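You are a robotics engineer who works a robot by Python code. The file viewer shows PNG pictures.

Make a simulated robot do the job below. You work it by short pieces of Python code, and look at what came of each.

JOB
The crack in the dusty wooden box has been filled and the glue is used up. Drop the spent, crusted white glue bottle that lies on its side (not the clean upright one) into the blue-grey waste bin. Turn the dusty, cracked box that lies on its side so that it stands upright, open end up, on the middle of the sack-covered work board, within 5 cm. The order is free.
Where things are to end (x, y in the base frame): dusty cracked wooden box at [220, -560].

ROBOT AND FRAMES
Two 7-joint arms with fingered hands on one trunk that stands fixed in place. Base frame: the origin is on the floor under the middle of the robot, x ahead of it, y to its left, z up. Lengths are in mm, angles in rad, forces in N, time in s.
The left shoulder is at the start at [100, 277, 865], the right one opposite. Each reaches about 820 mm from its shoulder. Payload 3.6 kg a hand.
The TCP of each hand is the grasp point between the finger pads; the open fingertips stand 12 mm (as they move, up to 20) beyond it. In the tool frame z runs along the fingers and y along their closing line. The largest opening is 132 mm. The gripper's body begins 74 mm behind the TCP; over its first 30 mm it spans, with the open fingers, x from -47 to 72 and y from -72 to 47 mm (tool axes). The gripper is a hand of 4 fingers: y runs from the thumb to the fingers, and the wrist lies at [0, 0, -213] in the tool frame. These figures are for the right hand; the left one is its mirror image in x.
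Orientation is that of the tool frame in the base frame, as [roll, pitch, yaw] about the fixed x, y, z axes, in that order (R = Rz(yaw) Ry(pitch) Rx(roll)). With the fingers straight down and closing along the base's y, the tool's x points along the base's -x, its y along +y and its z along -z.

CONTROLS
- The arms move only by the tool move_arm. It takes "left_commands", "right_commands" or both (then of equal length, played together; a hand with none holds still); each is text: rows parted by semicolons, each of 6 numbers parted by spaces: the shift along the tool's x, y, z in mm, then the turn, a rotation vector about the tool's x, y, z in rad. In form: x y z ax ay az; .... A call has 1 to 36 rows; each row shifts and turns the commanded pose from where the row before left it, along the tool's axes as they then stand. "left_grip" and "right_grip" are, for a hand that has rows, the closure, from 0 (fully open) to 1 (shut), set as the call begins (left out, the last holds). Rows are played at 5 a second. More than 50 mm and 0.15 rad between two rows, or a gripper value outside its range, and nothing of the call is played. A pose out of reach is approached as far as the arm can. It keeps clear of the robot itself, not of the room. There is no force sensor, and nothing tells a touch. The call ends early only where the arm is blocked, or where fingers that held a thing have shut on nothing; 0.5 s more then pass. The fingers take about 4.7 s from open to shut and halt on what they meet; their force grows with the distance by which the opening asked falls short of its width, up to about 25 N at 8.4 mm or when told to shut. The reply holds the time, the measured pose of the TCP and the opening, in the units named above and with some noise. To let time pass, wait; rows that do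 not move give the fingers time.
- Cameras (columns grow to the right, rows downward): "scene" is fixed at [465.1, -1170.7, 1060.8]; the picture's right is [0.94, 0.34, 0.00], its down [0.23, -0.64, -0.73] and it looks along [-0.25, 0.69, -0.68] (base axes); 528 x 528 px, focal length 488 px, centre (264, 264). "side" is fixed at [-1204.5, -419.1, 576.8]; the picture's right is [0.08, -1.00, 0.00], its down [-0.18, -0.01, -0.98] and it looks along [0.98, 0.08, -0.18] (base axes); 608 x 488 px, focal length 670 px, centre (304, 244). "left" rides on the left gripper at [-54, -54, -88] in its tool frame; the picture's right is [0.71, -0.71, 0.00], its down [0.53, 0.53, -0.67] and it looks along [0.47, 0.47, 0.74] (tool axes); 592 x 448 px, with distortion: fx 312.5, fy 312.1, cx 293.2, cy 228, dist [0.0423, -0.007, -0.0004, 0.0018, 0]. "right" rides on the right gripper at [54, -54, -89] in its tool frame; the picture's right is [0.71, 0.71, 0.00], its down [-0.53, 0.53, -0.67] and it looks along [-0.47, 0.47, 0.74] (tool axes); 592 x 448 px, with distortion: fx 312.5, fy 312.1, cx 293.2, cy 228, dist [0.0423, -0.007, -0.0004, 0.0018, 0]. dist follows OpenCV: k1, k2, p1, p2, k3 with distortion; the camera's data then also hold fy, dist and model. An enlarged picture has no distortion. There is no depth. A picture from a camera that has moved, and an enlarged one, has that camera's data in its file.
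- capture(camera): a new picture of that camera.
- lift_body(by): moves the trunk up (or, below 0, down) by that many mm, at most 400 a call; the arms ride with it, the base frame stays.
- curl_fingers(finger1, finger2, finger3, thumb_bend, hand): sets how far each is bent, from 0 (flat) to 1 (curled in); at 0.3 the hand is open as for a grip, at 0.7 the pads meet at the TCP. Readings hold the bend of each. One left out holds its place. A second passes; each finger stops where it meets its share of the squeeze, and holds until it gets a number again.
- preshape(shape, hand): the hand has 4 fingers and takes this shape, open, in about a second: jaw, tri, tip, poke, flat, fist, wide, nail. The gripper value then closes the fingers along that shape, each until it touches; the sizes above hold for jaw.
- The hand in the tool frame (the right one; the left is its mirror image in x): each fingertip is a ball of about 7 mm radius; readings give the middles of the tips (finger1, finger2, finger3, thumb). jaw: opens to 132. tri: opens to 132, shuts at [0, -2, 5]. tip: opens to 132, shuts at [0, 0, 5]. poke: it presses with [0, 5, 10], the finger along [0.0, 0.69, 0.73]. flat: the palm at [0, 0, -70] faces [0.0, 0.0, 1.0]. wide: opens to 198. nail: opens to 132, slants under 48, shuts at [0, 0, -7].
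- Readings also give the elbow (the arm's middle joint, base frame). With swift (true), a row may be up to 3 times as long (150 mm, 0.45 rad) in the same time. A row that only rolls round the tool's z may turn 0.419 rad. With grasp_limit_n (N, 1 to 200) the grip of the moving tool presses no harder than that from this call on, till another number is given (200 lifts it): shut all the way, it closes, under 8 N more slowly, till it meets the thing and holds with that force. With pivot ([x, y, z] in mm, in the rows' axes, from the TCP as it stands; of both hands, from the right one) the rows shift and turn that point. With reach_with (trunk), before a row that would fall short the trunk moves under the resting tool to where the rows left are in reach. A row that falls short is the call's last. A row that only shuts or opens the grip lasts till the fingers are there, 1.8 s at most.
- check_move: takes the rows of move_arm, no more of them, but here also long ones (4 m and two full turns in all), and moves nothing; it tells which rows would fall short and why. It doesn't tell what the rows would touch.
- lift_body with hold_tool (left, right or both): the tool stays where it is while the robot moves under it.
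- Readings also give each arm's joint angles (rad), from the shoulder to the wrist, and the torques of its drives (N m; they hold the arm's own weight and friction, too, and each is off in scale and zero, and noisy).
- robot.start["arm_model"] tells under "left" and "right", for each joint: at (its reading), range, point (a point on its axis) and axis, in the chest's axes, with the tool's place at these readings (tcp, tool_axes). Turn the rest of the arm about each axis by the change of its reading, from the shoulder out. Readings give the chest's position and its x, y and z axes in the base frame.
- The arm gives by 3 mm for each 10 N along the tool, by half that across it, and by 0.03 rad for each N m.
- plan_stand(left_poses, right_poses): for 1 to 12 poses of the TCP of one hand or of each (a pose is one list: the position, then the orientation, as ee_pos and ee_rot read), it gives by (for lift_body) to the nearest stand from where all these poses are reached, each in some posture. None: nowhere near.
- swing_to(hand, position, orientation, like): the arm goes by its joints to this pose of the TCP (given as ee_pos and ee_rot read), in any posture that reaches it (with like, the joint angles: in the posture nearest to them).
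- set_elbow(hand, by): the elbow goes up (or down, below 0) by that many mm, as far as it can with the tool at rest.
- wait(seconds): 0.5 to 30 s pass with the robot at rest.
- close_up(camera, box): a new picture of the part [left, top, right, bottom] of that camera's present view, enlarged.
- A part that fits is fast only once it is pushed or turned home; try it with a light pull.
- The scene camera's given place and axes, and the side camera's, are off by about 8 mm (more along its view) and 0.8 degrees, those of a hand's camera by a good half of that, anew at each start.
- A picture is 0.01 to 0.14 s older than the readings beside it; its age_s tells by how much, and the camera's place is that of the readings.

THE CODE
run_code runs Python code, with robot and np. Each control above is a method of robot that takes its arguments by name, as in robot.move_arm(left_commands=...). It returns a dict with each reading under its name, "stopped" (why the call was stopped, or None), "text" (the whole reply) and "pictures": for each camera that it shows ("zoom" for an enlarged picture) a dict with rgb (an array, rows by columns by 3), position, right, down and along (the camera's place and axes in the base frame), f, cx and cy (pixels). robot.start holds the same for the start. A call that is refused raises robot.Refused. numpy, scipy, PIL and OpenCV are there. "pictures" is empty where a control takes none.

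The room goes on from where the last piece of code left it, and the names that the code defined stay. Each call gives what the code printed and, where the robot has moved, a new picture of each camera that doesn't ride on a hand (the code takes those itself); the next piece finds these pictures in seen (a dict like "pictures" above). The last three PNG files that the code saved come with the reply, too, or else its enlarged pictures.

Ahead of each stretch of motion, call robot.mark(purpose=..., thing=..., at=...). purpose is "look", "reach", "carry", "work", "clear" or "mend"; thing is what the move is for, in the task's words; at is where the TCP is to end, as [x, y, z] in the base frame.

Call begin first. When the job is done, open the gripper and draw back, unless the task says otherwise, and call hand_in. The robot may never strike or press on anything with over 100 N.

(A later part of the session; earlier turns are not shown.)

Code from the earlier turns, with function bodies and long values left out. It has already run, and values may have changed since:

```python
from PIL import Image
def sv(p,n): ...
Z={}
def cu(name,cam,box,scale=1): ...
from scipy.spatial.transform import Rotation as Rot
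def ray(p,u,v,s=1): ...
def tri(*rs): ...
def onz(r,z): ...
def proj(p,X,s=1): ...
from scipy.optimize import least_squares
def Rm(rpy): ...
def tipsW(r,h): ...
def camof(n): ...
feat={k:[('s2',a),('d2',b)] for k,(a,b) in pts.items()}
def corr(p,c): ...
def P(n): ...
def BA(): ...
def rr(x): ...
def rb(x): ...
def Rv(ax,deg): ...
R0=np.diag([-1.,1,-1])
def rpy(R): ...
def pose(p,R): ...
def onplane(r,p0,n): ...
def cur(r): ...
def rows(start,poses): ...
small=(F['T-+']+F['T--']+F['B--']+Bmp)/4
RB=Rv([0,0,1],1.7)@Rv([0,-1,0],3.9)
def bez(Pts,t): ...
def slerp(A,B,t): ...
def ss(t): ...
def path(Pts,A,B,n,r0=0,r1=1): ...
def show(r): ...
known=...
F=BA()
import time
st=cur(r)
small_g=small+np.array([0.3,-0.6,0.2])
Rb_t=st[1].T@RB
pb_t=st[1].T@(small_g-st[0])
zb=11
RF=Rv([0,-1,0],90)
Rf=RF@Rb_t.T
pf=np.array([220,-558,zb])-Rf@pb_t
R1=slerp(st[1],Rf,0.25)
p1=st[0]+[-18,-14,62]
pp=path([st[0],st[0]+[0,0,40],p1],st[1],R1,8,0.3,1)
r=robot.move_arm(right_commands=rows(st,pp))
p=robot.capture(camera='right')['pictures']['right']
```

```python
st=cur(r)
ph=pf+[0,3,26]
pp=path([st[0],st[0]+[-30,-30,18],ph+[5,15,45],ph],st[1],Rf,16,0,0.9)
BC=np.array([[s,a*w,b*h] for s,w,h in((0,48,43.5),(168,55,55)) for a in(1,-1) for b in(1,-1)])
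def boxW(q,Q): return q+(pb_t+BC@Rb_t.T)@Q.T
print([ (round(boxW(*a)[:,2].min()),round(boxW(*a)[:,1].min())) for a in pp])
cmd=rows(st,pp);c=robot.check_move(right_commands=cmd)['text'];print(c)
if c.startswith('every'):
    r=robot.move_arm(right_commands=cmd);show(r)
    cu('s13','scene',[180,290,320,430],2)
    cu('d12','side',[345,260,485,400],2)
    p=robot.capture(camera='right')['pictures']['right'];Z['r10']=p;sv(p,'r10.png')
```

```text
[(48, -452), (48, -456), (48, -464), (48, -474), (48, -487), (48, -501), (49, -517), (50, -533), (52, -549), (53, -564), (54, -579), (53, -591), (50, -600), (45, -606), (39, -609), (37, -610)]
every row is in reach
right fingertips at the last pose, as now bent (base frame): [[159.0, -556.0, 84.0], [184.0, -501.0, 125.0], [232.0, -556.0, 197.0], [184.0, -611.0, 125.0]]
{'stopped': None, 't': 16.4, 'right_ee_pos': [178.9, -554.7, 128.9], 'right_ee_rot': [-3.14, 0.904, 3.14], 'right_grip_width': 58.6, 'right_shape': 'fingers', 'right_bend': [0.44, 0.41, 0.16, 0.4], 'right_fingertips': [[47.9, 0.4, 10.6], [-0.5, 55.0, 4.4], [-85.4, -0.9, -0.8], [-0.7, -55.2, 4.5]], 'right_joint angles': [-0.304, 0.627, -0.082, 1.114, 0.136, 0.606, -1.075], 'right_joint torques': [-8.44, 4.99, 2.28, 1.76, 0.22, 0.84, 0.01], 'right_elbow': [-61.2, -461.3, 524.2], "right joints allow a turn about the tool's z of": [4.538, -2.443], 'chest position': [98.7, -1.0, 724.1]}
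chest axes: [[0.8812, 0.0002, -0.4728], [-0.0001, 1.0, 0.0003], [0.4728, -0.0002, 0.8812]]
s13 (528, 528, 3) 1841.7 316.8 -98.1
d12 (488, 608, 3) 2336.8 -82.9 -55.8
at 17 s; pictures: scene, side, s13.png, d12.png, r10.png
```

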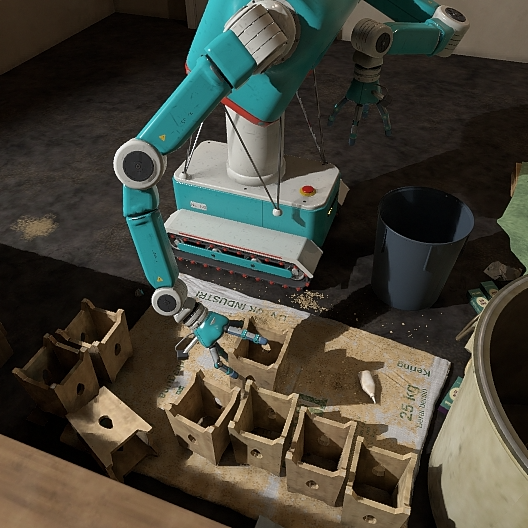

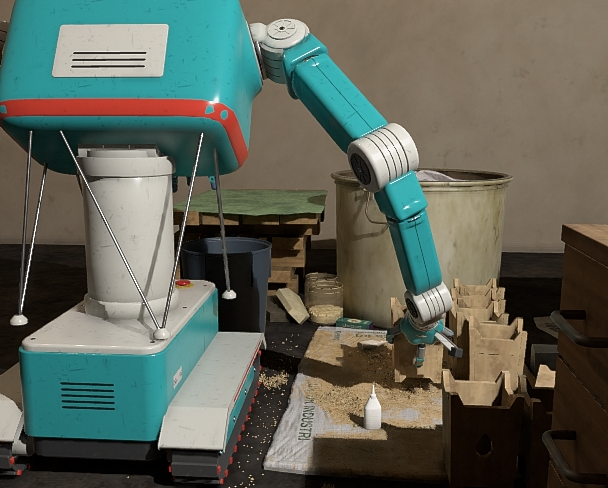

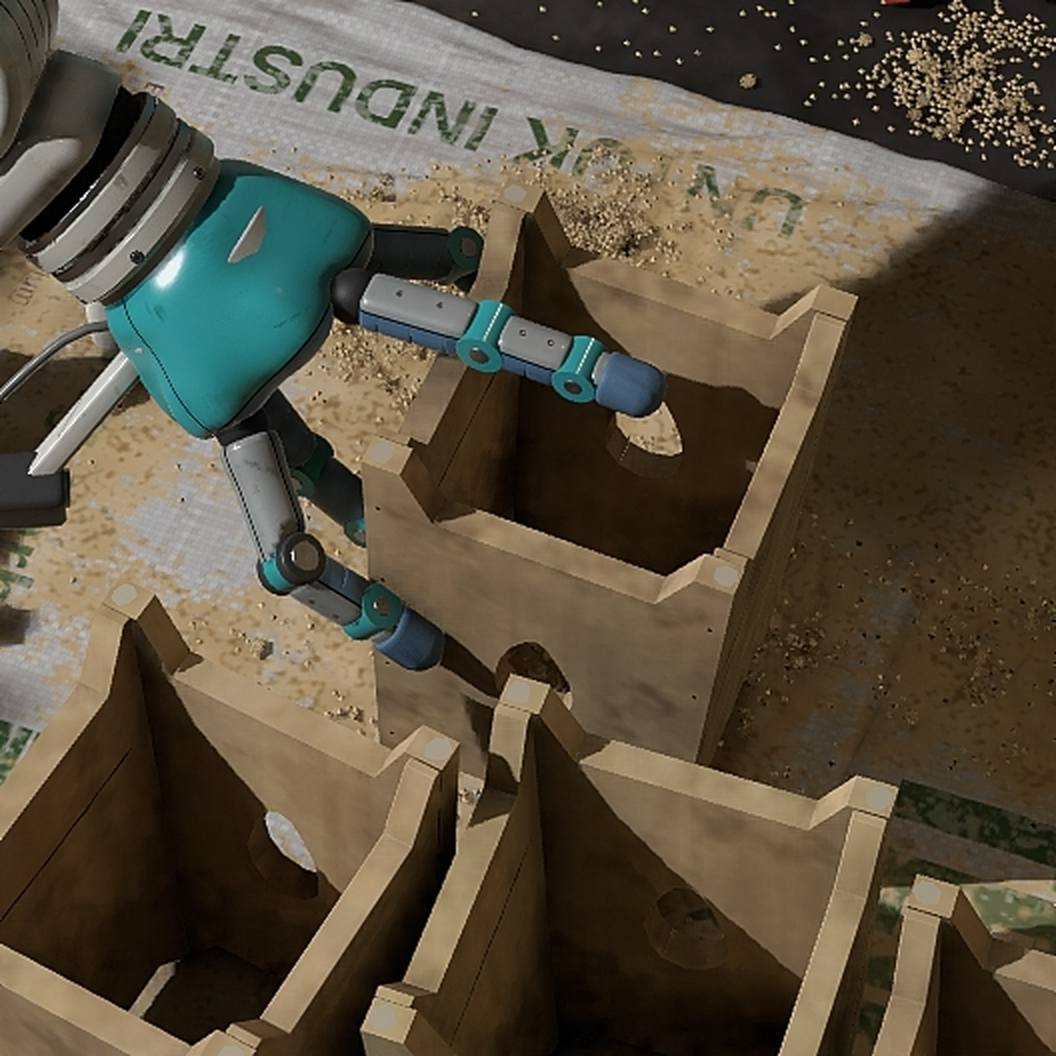

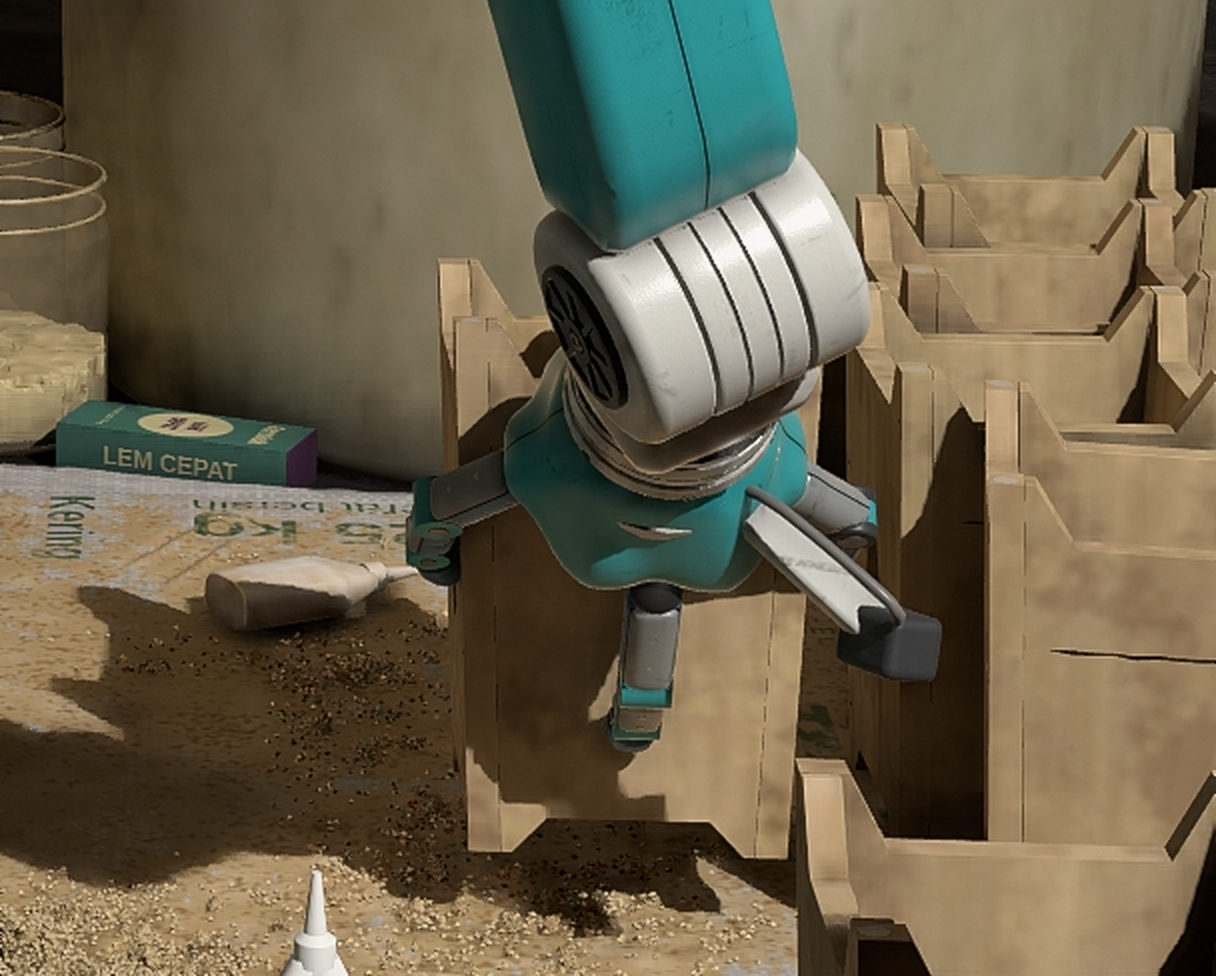

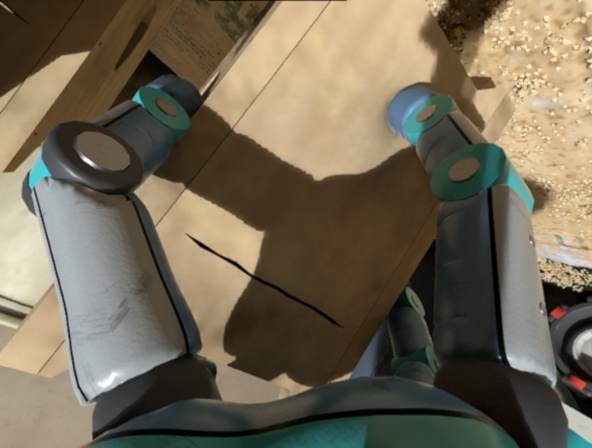

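```python
def fitbox(obs,p0,R0_):
    def res(x):
        R=Rot.from_rotvec(x[3:]).as_matrix()@R0_;W=x[:3]+BC@R.T
        return np.concatenate([proj(P(n),W[i],2)[0]-uv for n,i,uv in obs])
    s=least_squares(res,np.r_[p0,0,0,0],x_scale='jac');R=Rot.from_rotvec(s.x[3:]).as_matrix()@R0_
    print('res',s.fun,'pos',s.x[:3],'rot',np.degrees(s.x[3:]));return s.x[:3],R
pb,Rb=fitbox([('s13',4,(507,180)),('s13',5,(858,296)),('s13',6,(362,461)),('s13',7,(738,594)),('d12',4,(455,320)),('d12',5,(438,259)),('d12',0,(469,851)),('d12',2,(785,859))],[220,-555,37],RF)
print(pb+BC@Rb.T)
print(boxW(*cur(r)))
print('nb0',tri(ray(P('s13'),124,597,2),ray(P('d12'),1003,384,2)),'nb1',tri(ray(P('s13'),874,797,2),ray(P('d12'),860,287,2)))
```

```text
res [ 3.  -3.7  1.3 -2.1  2.3 -0.4 -1.7 -0.9  4.6  0.3  0.8 -2.6  0.5  3.1
  1.3  4. ] pos [ 211.4 -554.7   33.3] rot [0.  4.6 0.2]
[[ 167.8 -506.9   36.8]
 [ 254.6 -506.5   29.8]
 [ 168.2 -602.9   36.8]
 [ 255.  -602.5   29.7]
 [ 169.9 -500.   205.2]
 [ 279.6 -499.5  196.3]
 [ 170.4 -610.   205.2]
 [ 280.  -609.5  196.3]]
[[ 177.  -506.2   37.8]
 [ 264.  -506.4   37.7]
 [ 176.7 -602.2   38. ]
 [ 263.7 -602.4   38. ]
 [ 165.6 -498.7  205.8]
 [ 275.6 -499.1  205.7]
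 [ 165.3 -608.7  206.1]
 [ 275.3 -609.1  206. ]]
nb0 (array([ 125.5, -660.9,  198.1]), [7.8, 7.8]) nb1 (array([ 331.3, -642.8,  174.9]), [0.7, 0.7])
at 17 s; pictures: none, as the robot has not moved
```

```python
st=cur(r)
Rb_t=st[1].T@Rb;pb_t=st[1].T@(pb-st[0])
Rf=RF@Rb_t.T;pf=np.array([220,-557,9.5])-Rf@pb_t;print(pf)
robot.mark(purpose='carry',thing='dusty cracked wooden box',at=pf.round().tolist())
pp=path([st[0],pf+[0,0,12],pf],st[1],Rf,7,0,0.6)
cmd=rows(st,pp);c=robot.check_move(right_commands=cmd)['text'];print(c)
if c.startswith('every'):
    r=robot.move_arm(right_commands=cmd);show(r)
    cu('s14','scene',[180,290,320,430],2)
    cu('d13','side',[365,320,465,402],2)
    p=robot.capture(camera='right')['pictures']['right'];Z['r11']=p;sv(p,'r11.png')
```

```text
[ 179.9 -556.8  102.2]
every row is in reach
right fingertips at the last pose, as now bent (base frame): [[164.0, -558.0, 56.0], [185.0, -503.0, 99.0], [228.0, -558.0, 174.0], [185.0, -613.0, 99.0]]
{'stopped': None, 't': 18.3, 'right_ee_pos': [179.9, -556.6, 101.9], 'right_ee_rot': [3.134, 0.985, 3.134], 'right_grip_width': 58.6, 'right_shape': 'fingers', 'right_bend': [0.44, 0.41, 0.16, 0.4], 'right_fingertips': [[47.9, 0.4, 10.6], [-0.5, 55.0, 4.4], [-85.4, -0.9, -0.8], [-0.7, -55.2, 4.5]], 'right_joint angles': [-0.14, 0.562, -0.101, 0.782, 0.115, 0.848, -1.089], 'right_joint torques': [-7.29, 5.2, 1.59, 0.81, 0.23, 1.05, 0.0], 'right_elbow': [-24.9, -447.4, 488.9], "right joints allow a turn about the tool's z of": [4.363, -2.094], 'chest position': [98.8, -0.9, 724.1]}
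chest axes: [[0.8812, 0.0001, -0.4728], [-0.0001, 1.0, 0.0002], [0.4728, -0.0001, 0.8812]]
s14 (528, 528, 3) 1841.7 316.8 -98.1
d13 (488, 608, 3) 3989.6 -356.6 -452.3
at 20 s; pictures: scene, side, s14.png, d13.png, r11.png
```

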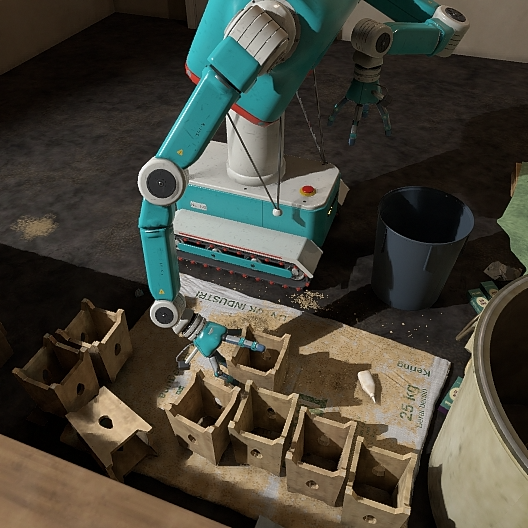

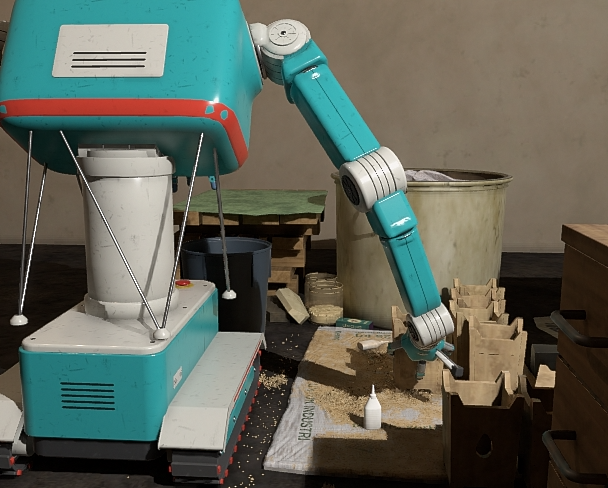

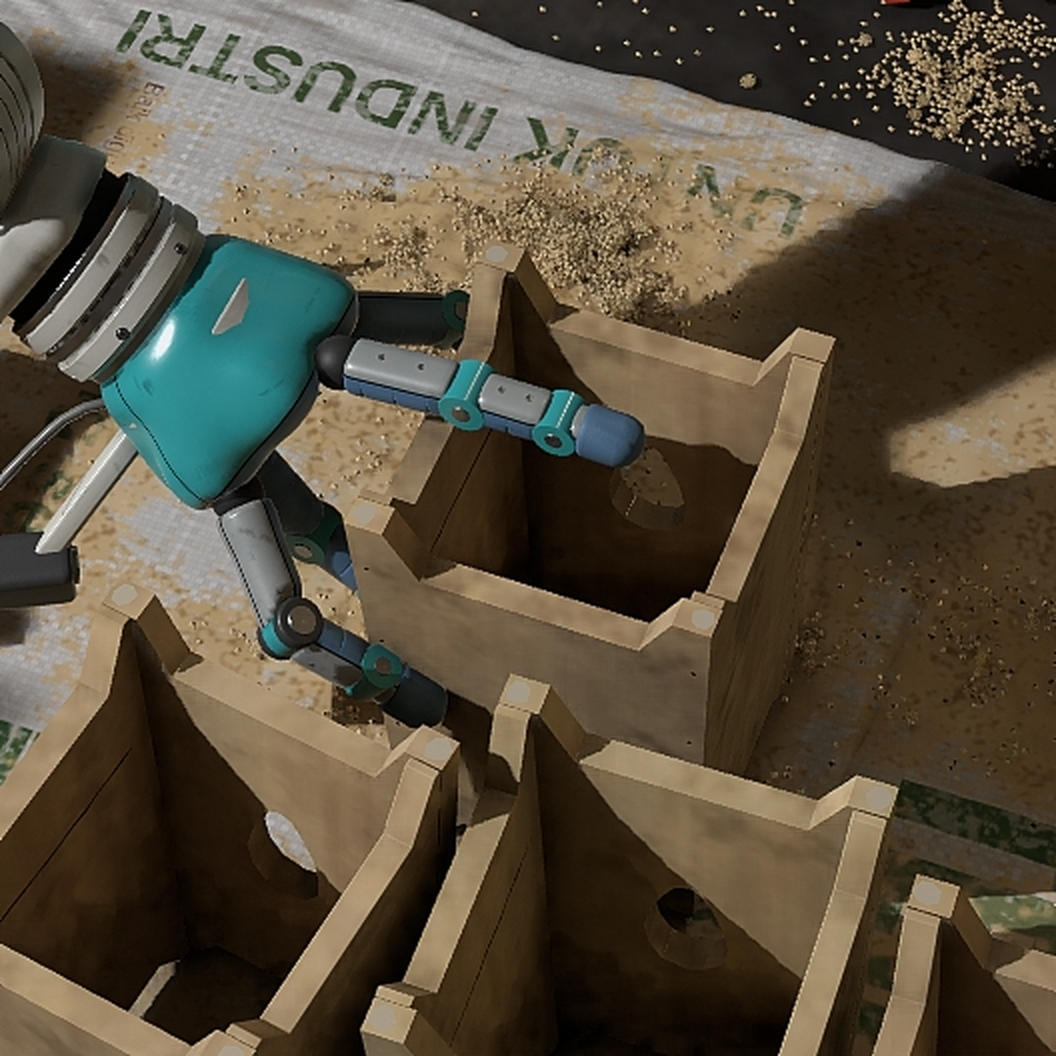

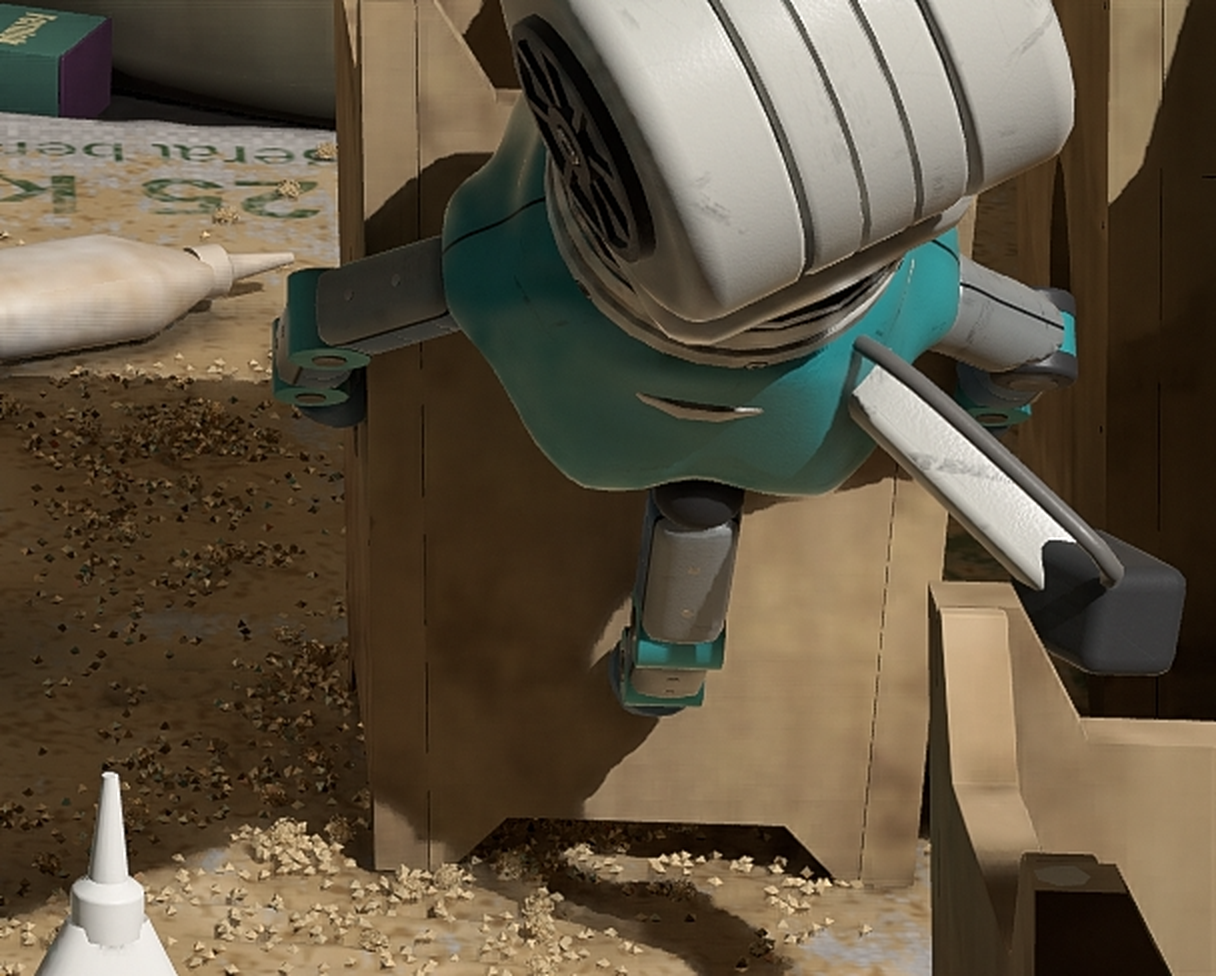

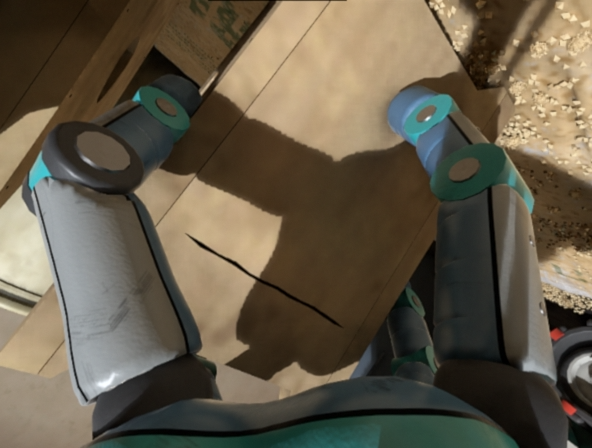

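```python
pb,Rb=fitbox([('s14',4,(489,242)),('s14',5,(835,339)),('s14',6,(346,522)),('s14',7,(711,637)),('d13',0,(375,871)),('d13',2,(915,886))],[220,-557,10],RF)
print((pb+BC@Rb.T)[:4])
zc=F['btip'][2]
B={n:onz(ray(P('s4'),*uv,2),zc) for n,uv in dict(baseL=(343,370),baseR=(530,322),shL=(420,592),shR=(620,548),cap=(567,690),tip=(613,812)).items()};print(B)
def handpts():
    L=[]
    def fing(dirv,js):
        for a,b in zip(js[:-1],js[1:]):
            for t in np.linspace(0,1,4):
                rr_,z=np.array(a)*(1-t)+np.array(b)*t;L.append([dirv[0]*rr_,dirv[1]*rr_,z,8])
    for d in((0,1),(0,-1)): fing(d,[(35,-75),(58.5,-39.5),(68.4,-13),(73,5)])
    for d in((1,0),(-1,0)): fing(d,[(35,-75),(65,-45),(84,-23),(95,-8)])
    L.append([0,0,-100,40]);L.append([62,-62,-100,22]);L.append([0,0,-150,35]);L.append([0,0,-213,55])
    return np.array(L)
HP=handpts()
OB={'box':([165,-612,0],[275,-502,180]),'nb0':([98,-775,0],[222,-656,180]),'nb1':([230,-750,0],[338,-640,180]),'nb2':([350,-770,0],[463,-660,180]),'nb3':([466,-795,0],[580,-682,180]),'left':([-232,-682,0],[-115,-558,175]),'ubot':([-15,-473,0],[12,-437,100])}
def clear(pp):
    out={}
    for k,(lo,hi) in OB.items():
        ds=[]
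        for q,Q in pp:
            W=q+HP[:,:3]@Q.T;ds.append(round(float((np.linalg.norm(W-np.clip(W,lo,hi),axis=1)-HP[:,3]).min())))
        out[k]=ds if k=='box' else min(ds)
    return out
st=cur(r)
Rbot=Rv([0,0,1],-60)@Rv([0,-1,0],2)@R0
pbot=np.array([457.,-455,25])
print(robot.check_move(right_commands=rows(st,[([140,-545,230],R0),(pbot+[0,0,150],Rbot),(pbot,Rbot)]))['text'])
pc=np.array([135,-545,222.]);Rc=Rv([0,0,1],-6)@Rv([0,-1,0],30)@R0
pp1=path([st[0],st[0]-65*st[1][:,2],pc+[-15,-8,-45],pc],st[1],Rc,9,0.25,1);print(clear(pp1))
phov=pbot+[-3,2,55]
pp2=path([pc,pc+[70,40,60],phov+[-20,5,170],phov],Rc,Rbot,16,0,0.8);print(clear(pp2))
```

```text
res [ 2.1 -2.5  0.8 -2.1 -0.7  1.9 -0.2 -0.5  3.  -1.3 -1.2  2.6] pos [ 220.9 -557.3    9.2] rot [ 0.3 -0.6 -0. ]
[[ 177.4 -509.3    9.1]
 [ 264.4 -509.3   10. ]
 [ 177.4 -605.3    8.5]
 [ 264.4 -605.3    9.4]]
{'baseL': array([ 432.6, -444.6,   20.7]), 'baseR': array([ 459.2, -425. ,   20.7]), 'shL': array([ 453.1, -480.9,   20.7]), 'shR': array([ 481.2, -462. ,   20.7]), 'cap': array([ 478.4, -490.2,   20.7]), 'tip': array([ 489.3, -508.8,   20.7])}
every row is in reach
right fingertips at the last pose, as now bent (base frame): [[435.0, -416.0, 12.0], [506.0, -430.0, 20.0], [501.0, -532.0, 29.0], [411.0, -485.0, 20.0]]
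{'box': [-4, 4, 12, 21, 28, 30, 35, 41, 44], 'nb0': 18, 'nb1': 43, 'nb2': 157, 'nb3': 266, 'left': 60, 'ubot': 80}
{'box': [44, 45, 47, 51, 52, 52, 46, 36, 35, 52, 73, 90, 96, 96, 97, 97], 'nb0': 49, 'nb1': 88, 'nb2': 115, 'nb3': 137, 'left': 156, 'ubot': 103}
at 22 s; pictures: scene, side
```

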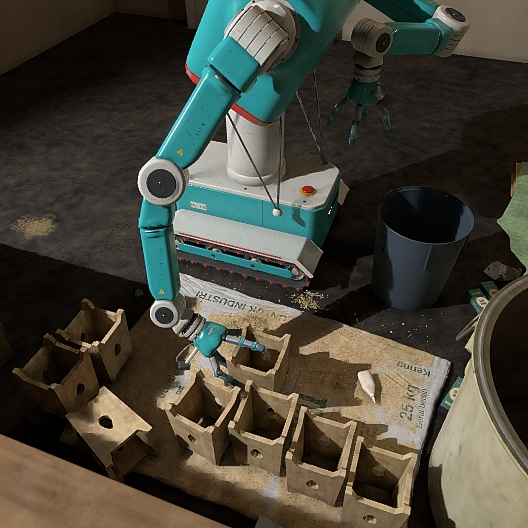

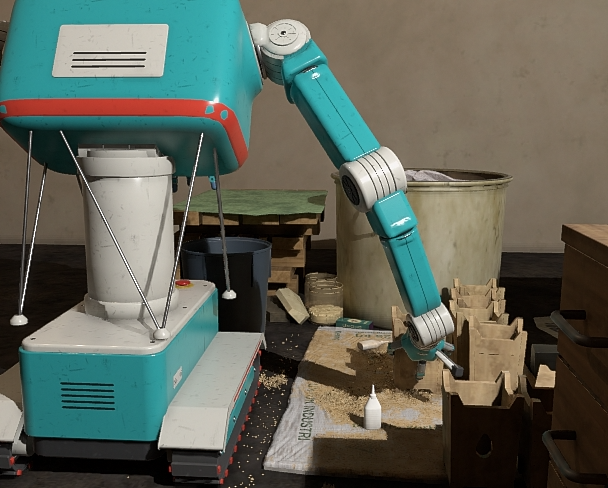

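```python
robot.mark(purpose='clear',thing='dusty cracked wooden box',at=pc.tolist())
r=robot.move_arm(right_commands='0 0 0 0 0 0',right_grip=0);show(r)
ft=np.array(r['right_fingertips'])
if ft[1,1]>66 and ft[3,1]<-66 and ft[2,0]<-68:
    r=robot.move_arm(right_commands=rows(st,pp1));show(r)
cu('s15','scene',[180,290,320,430],2)
```

```text
{'stopped': None, 't': 24.0, 'right_ee_pos': [180.3, -557.3, 101.2], 'right_ee_rot': [3.136, 0.986, 3.135], 'right_grip_width': 131.5, 'right_shape': 'tip', 'right_bend': [0.07, 0.3, 0.06, 0.31], 'right_fingertips': [[94.9, 0.1, -9.3], [0.9, 72.9, 5.3], [-95.9, -0.5, -9.0], [0.6, -72.0, 4.6]], 'right_joint angles': [-0.136, 0.56, -0.101, 0.775, 0.115, 0.852, -1.089], 'right_joint torques': [-7.77, 5.13, 1.52, 0.6, 0.2, 0.58, 0.01], 'right_elbow': [-20.9, -447.2, 486.8], "right joints allow a turn about the tool's z of": [4.363, -2.094], 'chest position': [98.7, -0.8, 724.1]}
chest axes: [[0.8812, 0.0, -0.4727], [0.0, 1.0, 0.0001], [0.4727, 0.0, 0.8812]]
{'stopped': None, 't': 26.3, 'right_ee_pos': [135.4, -545.8, 221.9], 'right_ee_rot': [3.141, 0.52, 3.031], 'right_grip_width': 131.1, 'right_shape': 'tip', 'right_bend': [0.06, 0.3, 0.06, 0.31], 'right_fingertips': [[96.1, -0.2, -10.8], [0.9, 72.9, 5.3], [-95.7, 0.8, -9.7], [0.6, -72.0, 4.6]], 'right_joint angles': [-0.744, 0.86, 0.026, 1.831, 0.304, -0.047, -0.97], 'right_joint torques': [-10.02, 3.26, 2.47, 2.09, 0.04, 0.25, 0.02], 'right_elbow': [-102.3, -505.4, 664.5], "right joints allow a turn about the tool's z of": [6.283, -4.014], 'chest position': [98.6, -0.8, 724.4]}
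chest axes: [[0.8815, 0.0, -0.4722], [0.0, 1.0, 0.0], [0.4722, -0.0001, 0.8815]]
s15 (528, 528, 3) 1841.7 316.8 -98.1
at 26 s; pictures: scene, side, s15.png
```

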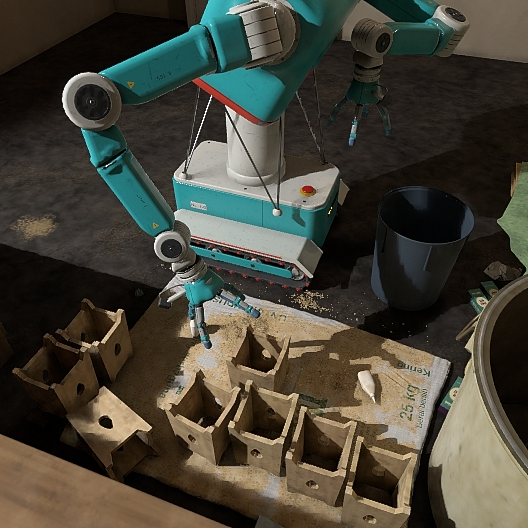

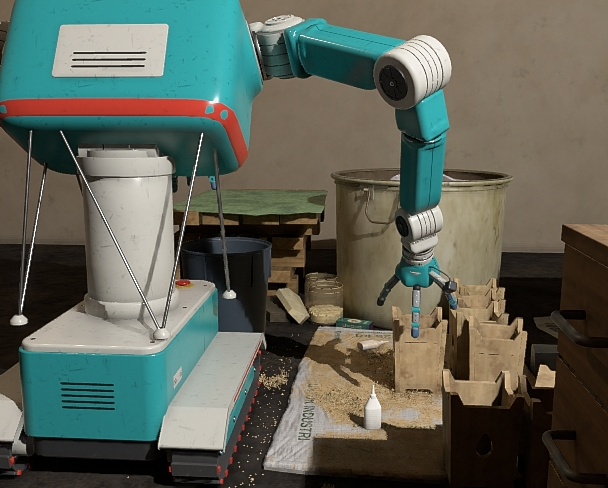

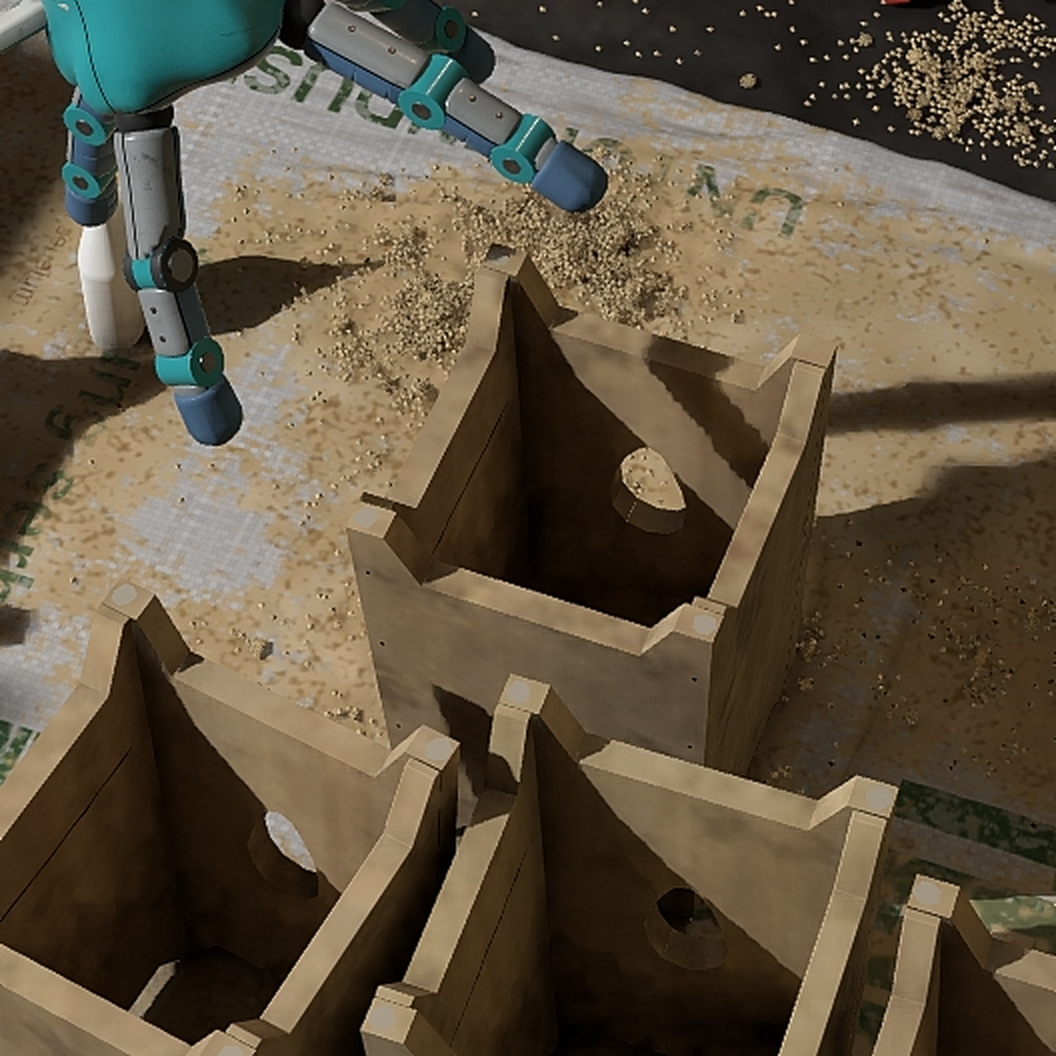

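```python
robot.mark(purpose='reach',thing='spent white glue bottle',at=pbot.tolist())
cmd=rows((pc,Rc),pp2);c=robot.check_move(right_commands=cmd+'; '+rows(pp2[-1],[(pbot,Rbot)]))['text'];print(c)
if c.startswith('every'):
    r=robot.move_arm(right_commands=cmd,right_grip=0.5);show(r)
    print(tipsW(r,'right'))
    cu('s16','scene',[320,320,430,430],2)
    cu('d14','side',[335,295,415,360],2)
    p=robot.capture(camera='right')['pictures']['right'];Z['r12']=p;Image.fromarray(p['rgb']).resize((1184,896),Image.LANCZOS).save('r12.png')
```

```text
every row is in reach
right fingertips at the last pose, as now bent (base frame): [[410.0, -373.0, 31.0], [522.0, -421.0, 20.0], [506.0, -540.0, 38.0], [396.0, -493.0, 20.0]]
{'stopped': None, 't': 29.7, 'right_ee_pos': [454.3, -453.7, 81.4], 'right_ee_rot': [-3.141, 0.032, 2.093], 'right_grip_width': 65.2, 'right_shape': 'tip', 'right_bend': [0.05, 0.5, 0.07, 0.5], 'right_fingertips': [[97.0, 0.2, -9.9], [-0.3, 38.7, 5.2], [-94.0, 0.5, -7.4], [-0.2, -39.6, 5.2]], 'right_joint angles': [0.597, 0.586, -0.175, 1.012, 0.602, -1.077, -0.511], 'right_joint torques': [5.26, 5.5, 2.02, 4.17, 0.0, -0.14, 0.05], 'right_elbow': [206.5, -430.9, 447.8], "right joints allow a turn about the tool's z of": [4.538, -2.793], 'chest position': [99.1, -0.8, 724.1]}
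chest axes: [[0.881, 0.0, -0.4731], [0.0001, 1.0, 0.0001], [0.4731, -0.0001, 0.881]]
[[ 406.  -369.3   88.2]
 [ 488.1 -434.8   76.2]
 [ 501.5 -534.7   91.8]
 [ 420.2 -473.8   76.2]]
s16 (528, 528, 3) 2344.0 -268.8 -268.8
d14 (488, 608, 3) 5033.0 -229.0 -382.9
at 30 s; pictures: scene, side, s16.png, d14.png, r12.png
```

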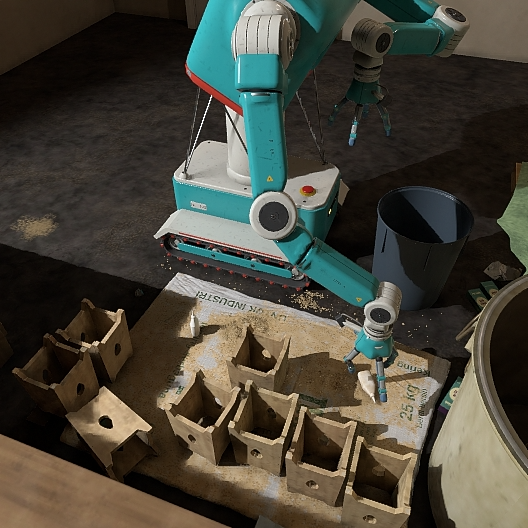

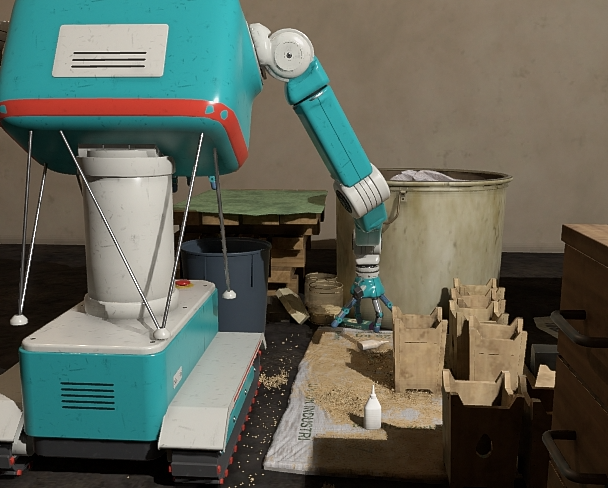

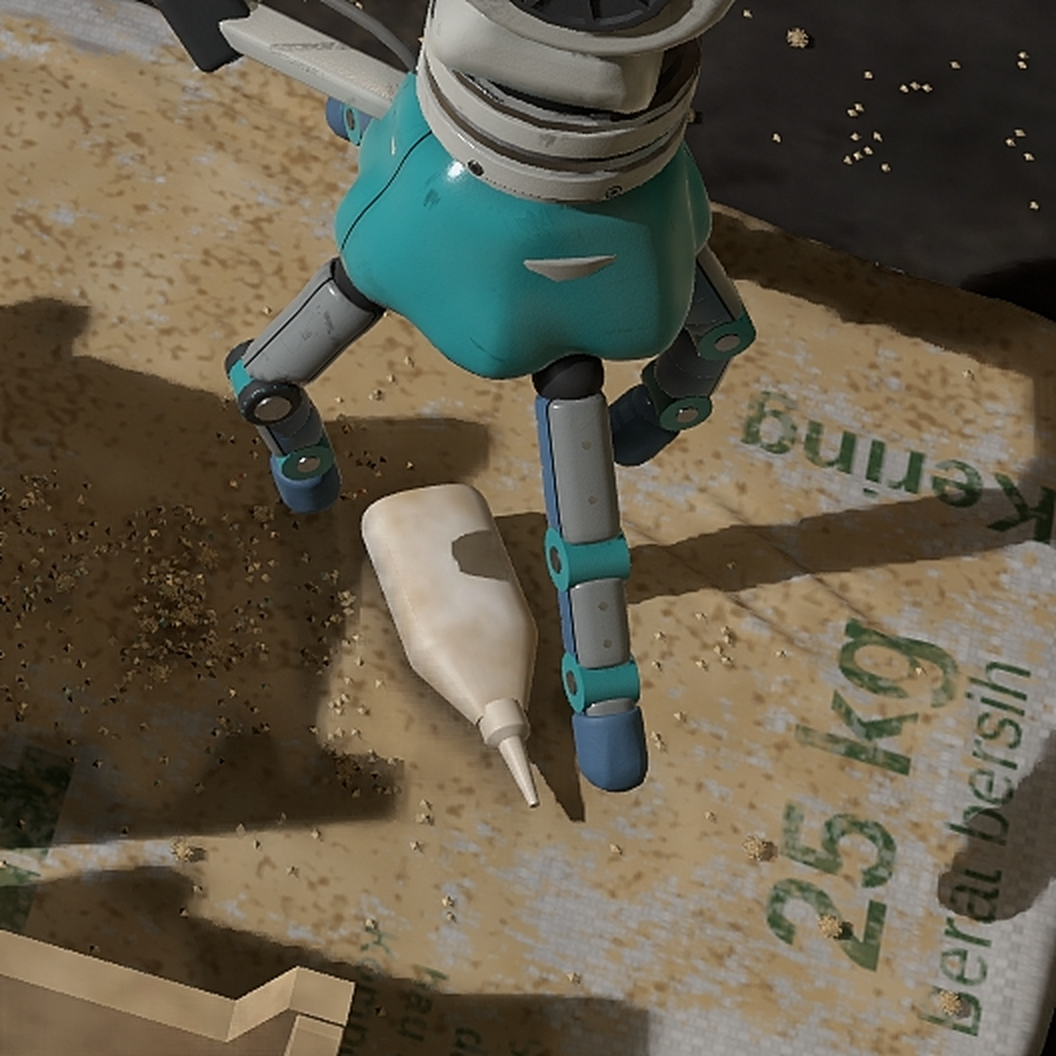

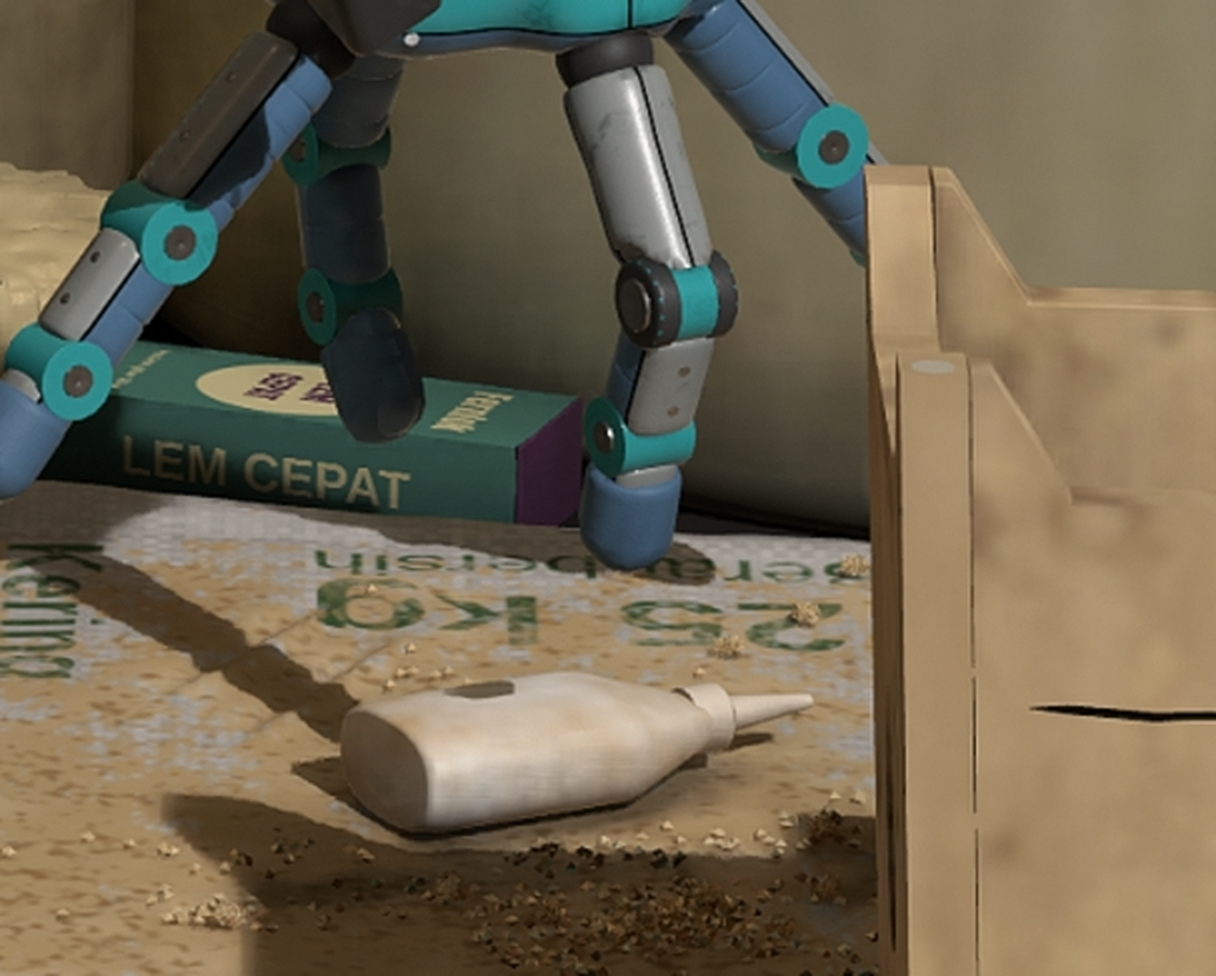

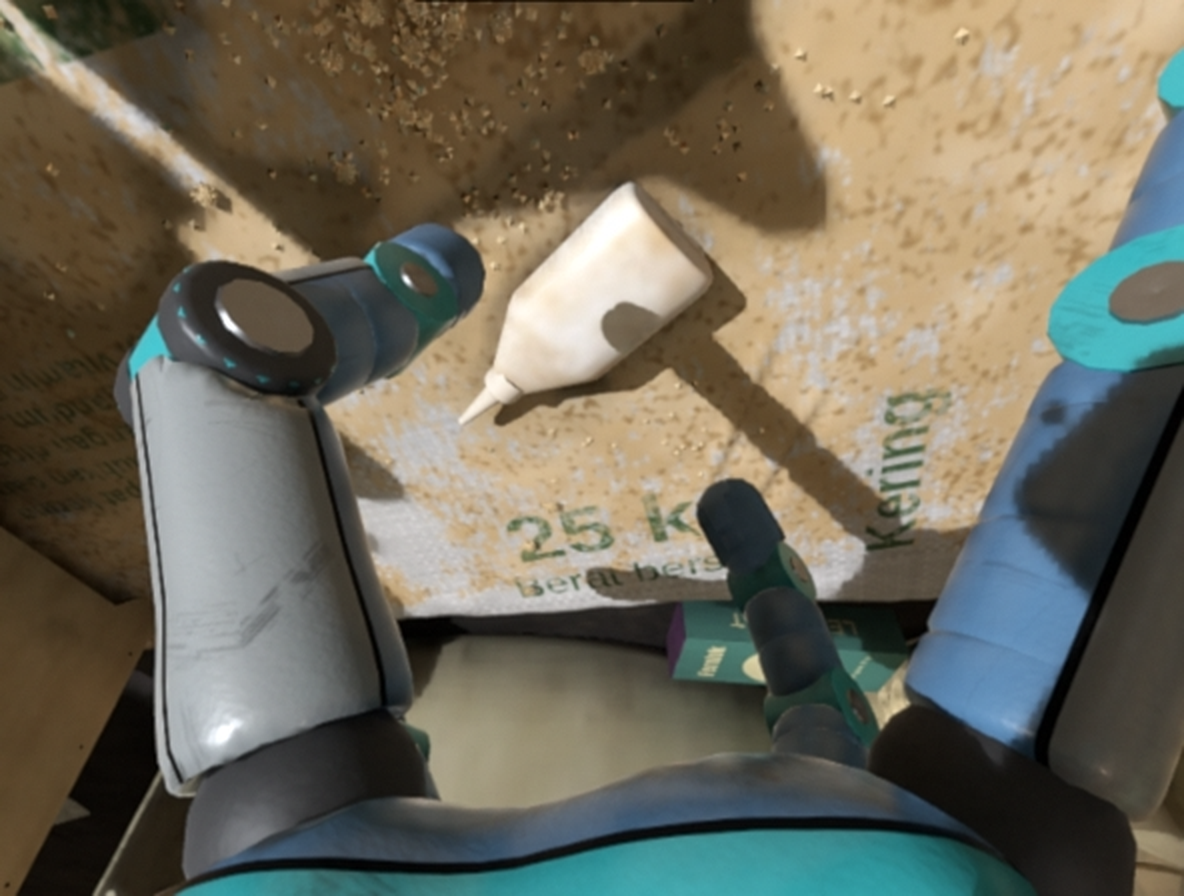

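```python
T=tipsW(r,'right')
known+=[('s16',(310,486),T[3]),('s16',(613,763),T[2]),('s16',(633,440),T[1]),('d14',(628,528),T[3]),('d14',(381,401),T[1])]
feat['btip'].append(('r12',(460,423)))
F=BA();print(F['btip'],F['B--'])
zc=F['btip'][2]
for n,L in (('s4',[(343,370),(530,322),(420,592),(620,548),(613,812)]),('r12',[(630,180),(712,283),(512,296),(597,378),(460,423)])):
    W=np.array([onz(ray(P(n),*uv,2),zc) for uv in L]);print(n,W,'mid',W[:4].mean(0));d=W[4]-W[:2].mean(0);print(np.degrees(np.arctan2(d[1],d[0])))
```

```text
scene [ 1.8  1.  22.6] [-0.96, -0.79, -0.2]
side [-5.2  0.2  4.4] [0.31, 0.39, -0.03]
right [-3.1  2.6 -3.2] [-0.16, 0.29, -0.01]
cost 65.26977120009161 164 4.161641439868733
[ 489.3 -509.3   23.3] [ 216.7 -434.9   12.8]
s4 [[ 432.2 -445.5   23.3]
 [ 458.7 -425.9   23.3]
 [ 452.7 -481.6   23.3]
 [ 480.7 -462.7   23.3]
 [ 488.8 -509.4   23.3]] mid [ 456.1 -453.9   23.3]
-59.553121404141095
r12 [[ 431.7 -442.8   23.3]
 [ 462.  -427.8   23.3]
 [ 452.7 -478.9   23.3]
 [ 483.8 -463.7   23.3]
 [ 490.3 -509.5   23.3]] mid [ 457.6 -453.3   23.3]
-59.609676661642865
at 30 s; pictures: none, as the robot has not moved
```

```python
pbot=np.array([458.,-455.5,26])
pp=path([phov,pbot+[0,0,25],pbot],Rbot,Rbot,5)
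r=robot.move_arm(right_commands=rows((phov,Rbot),pp));show(r);print(tipsW(r,'right'))
if r['stopped'] is None and np.linalg.norm(cur(r)[0]-pbot)<3.5:
    r=robot.move_arm(right_commands='0 0 0 0 0 0',right_grip=1,grasp_limit_n=10);show(r);print(tipsW(r,'right'))
cu('s17','scene',[320,320,430,430],2)
cu('d15','side',[335,300,415,365],2)
p=robot.capture(camera='right')['pictures']['right'];Z['r13']=p;sv(p,'r13.png')
```

```text
{'stopped': None, 't': 31.2, 'right_ee_pos': [458.9, -457.3, 24.1], 'right_ee_rot': [3.138, 0.035, 2.093], 'right_grip_width': 65.3, 'right_shape': 'tip', 'right_bend': [0.05, 0.5, 0.07, 0.5], 'right_fingertips': [[97.0, 0.2, -9.9], [-0.4, 39.7, 5.3], [-94.0, 0.5, -7.4], [-0.2, -39.6, 5.2]], 'right_joint angles': [0.812, 0.485, -0.18, 0.461, 0.661, -0.801, -0.735], 'right_joint torques': [6.41, 5.39, 0.88, 3.0, 0.01, -0.25, 0.04], 'right_elbow': [269.8, -388.3, 453.1], "right joints allow a turn about the tool's z of": [4.014, -2.269], 'chest position': [98.9, -0.8, 724.1]}
chest axes: [[0.8811, -0.0001, -0.473], [0.0001, 1.0, 0.0], [0.473, 0.0, 0.8811]]
[[ 410.5 -372.9   30.6]
 [ 493.6 -438.    19. ]
 [ 506.  -538.3   34.8]
 [ 424.8 -477.4   18.8]]
{'stopped': None, 't': 33.6, 'right_ee_pos': [459.1, -457.2, 25.3], 'right_ee_rot': [3.14, 0.035, 2.093], 'right_grip_width': 27.6, 'right_shape': 'tip', 'right_bend': [0.14, 0.61, 0.16, 0.62], 'right_fingertips': [[87.5, -0.6, -2.9], [-0.3, 20.8, 4.9], [-86.4, 0.6, -0.1], [0.4, -19.5, 5.2]], 'right_joint angles': [0.812, 0.485, -0.18, 0.461, 0.661, -0.801, -0.733], 'right_joint torques': [7.91, 4.81, 1.01, 2.69, 0.02, -0.17, 0.03], 'right_elbow': [269.8, -388.3, 453.1], "right joints allow a turn about the tool's z of": [4.014, -2.269], 'chest position': [99.0, -0.8, 724.1]}
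chest axes: [[0.881, 0.0, -0.4731], [0.0, 1.0, 0.0001], [0.4731, -0.0001, 0.881]]
[[ 414.9 -381.6   25.1]
 [ 477.4 -447.2   20.4]
 [ 502.7 -531.7   28.4]
 [ 442.1 -466.7   20.1]]
s17 (528, 528, 3) 2344.0 -268.8 -268.8
d15 (488, 608, 3) 5033.0 -229.0 -420.4
at 34 s; pictures: scene, side, s17.png, d15.png, r13.png
```

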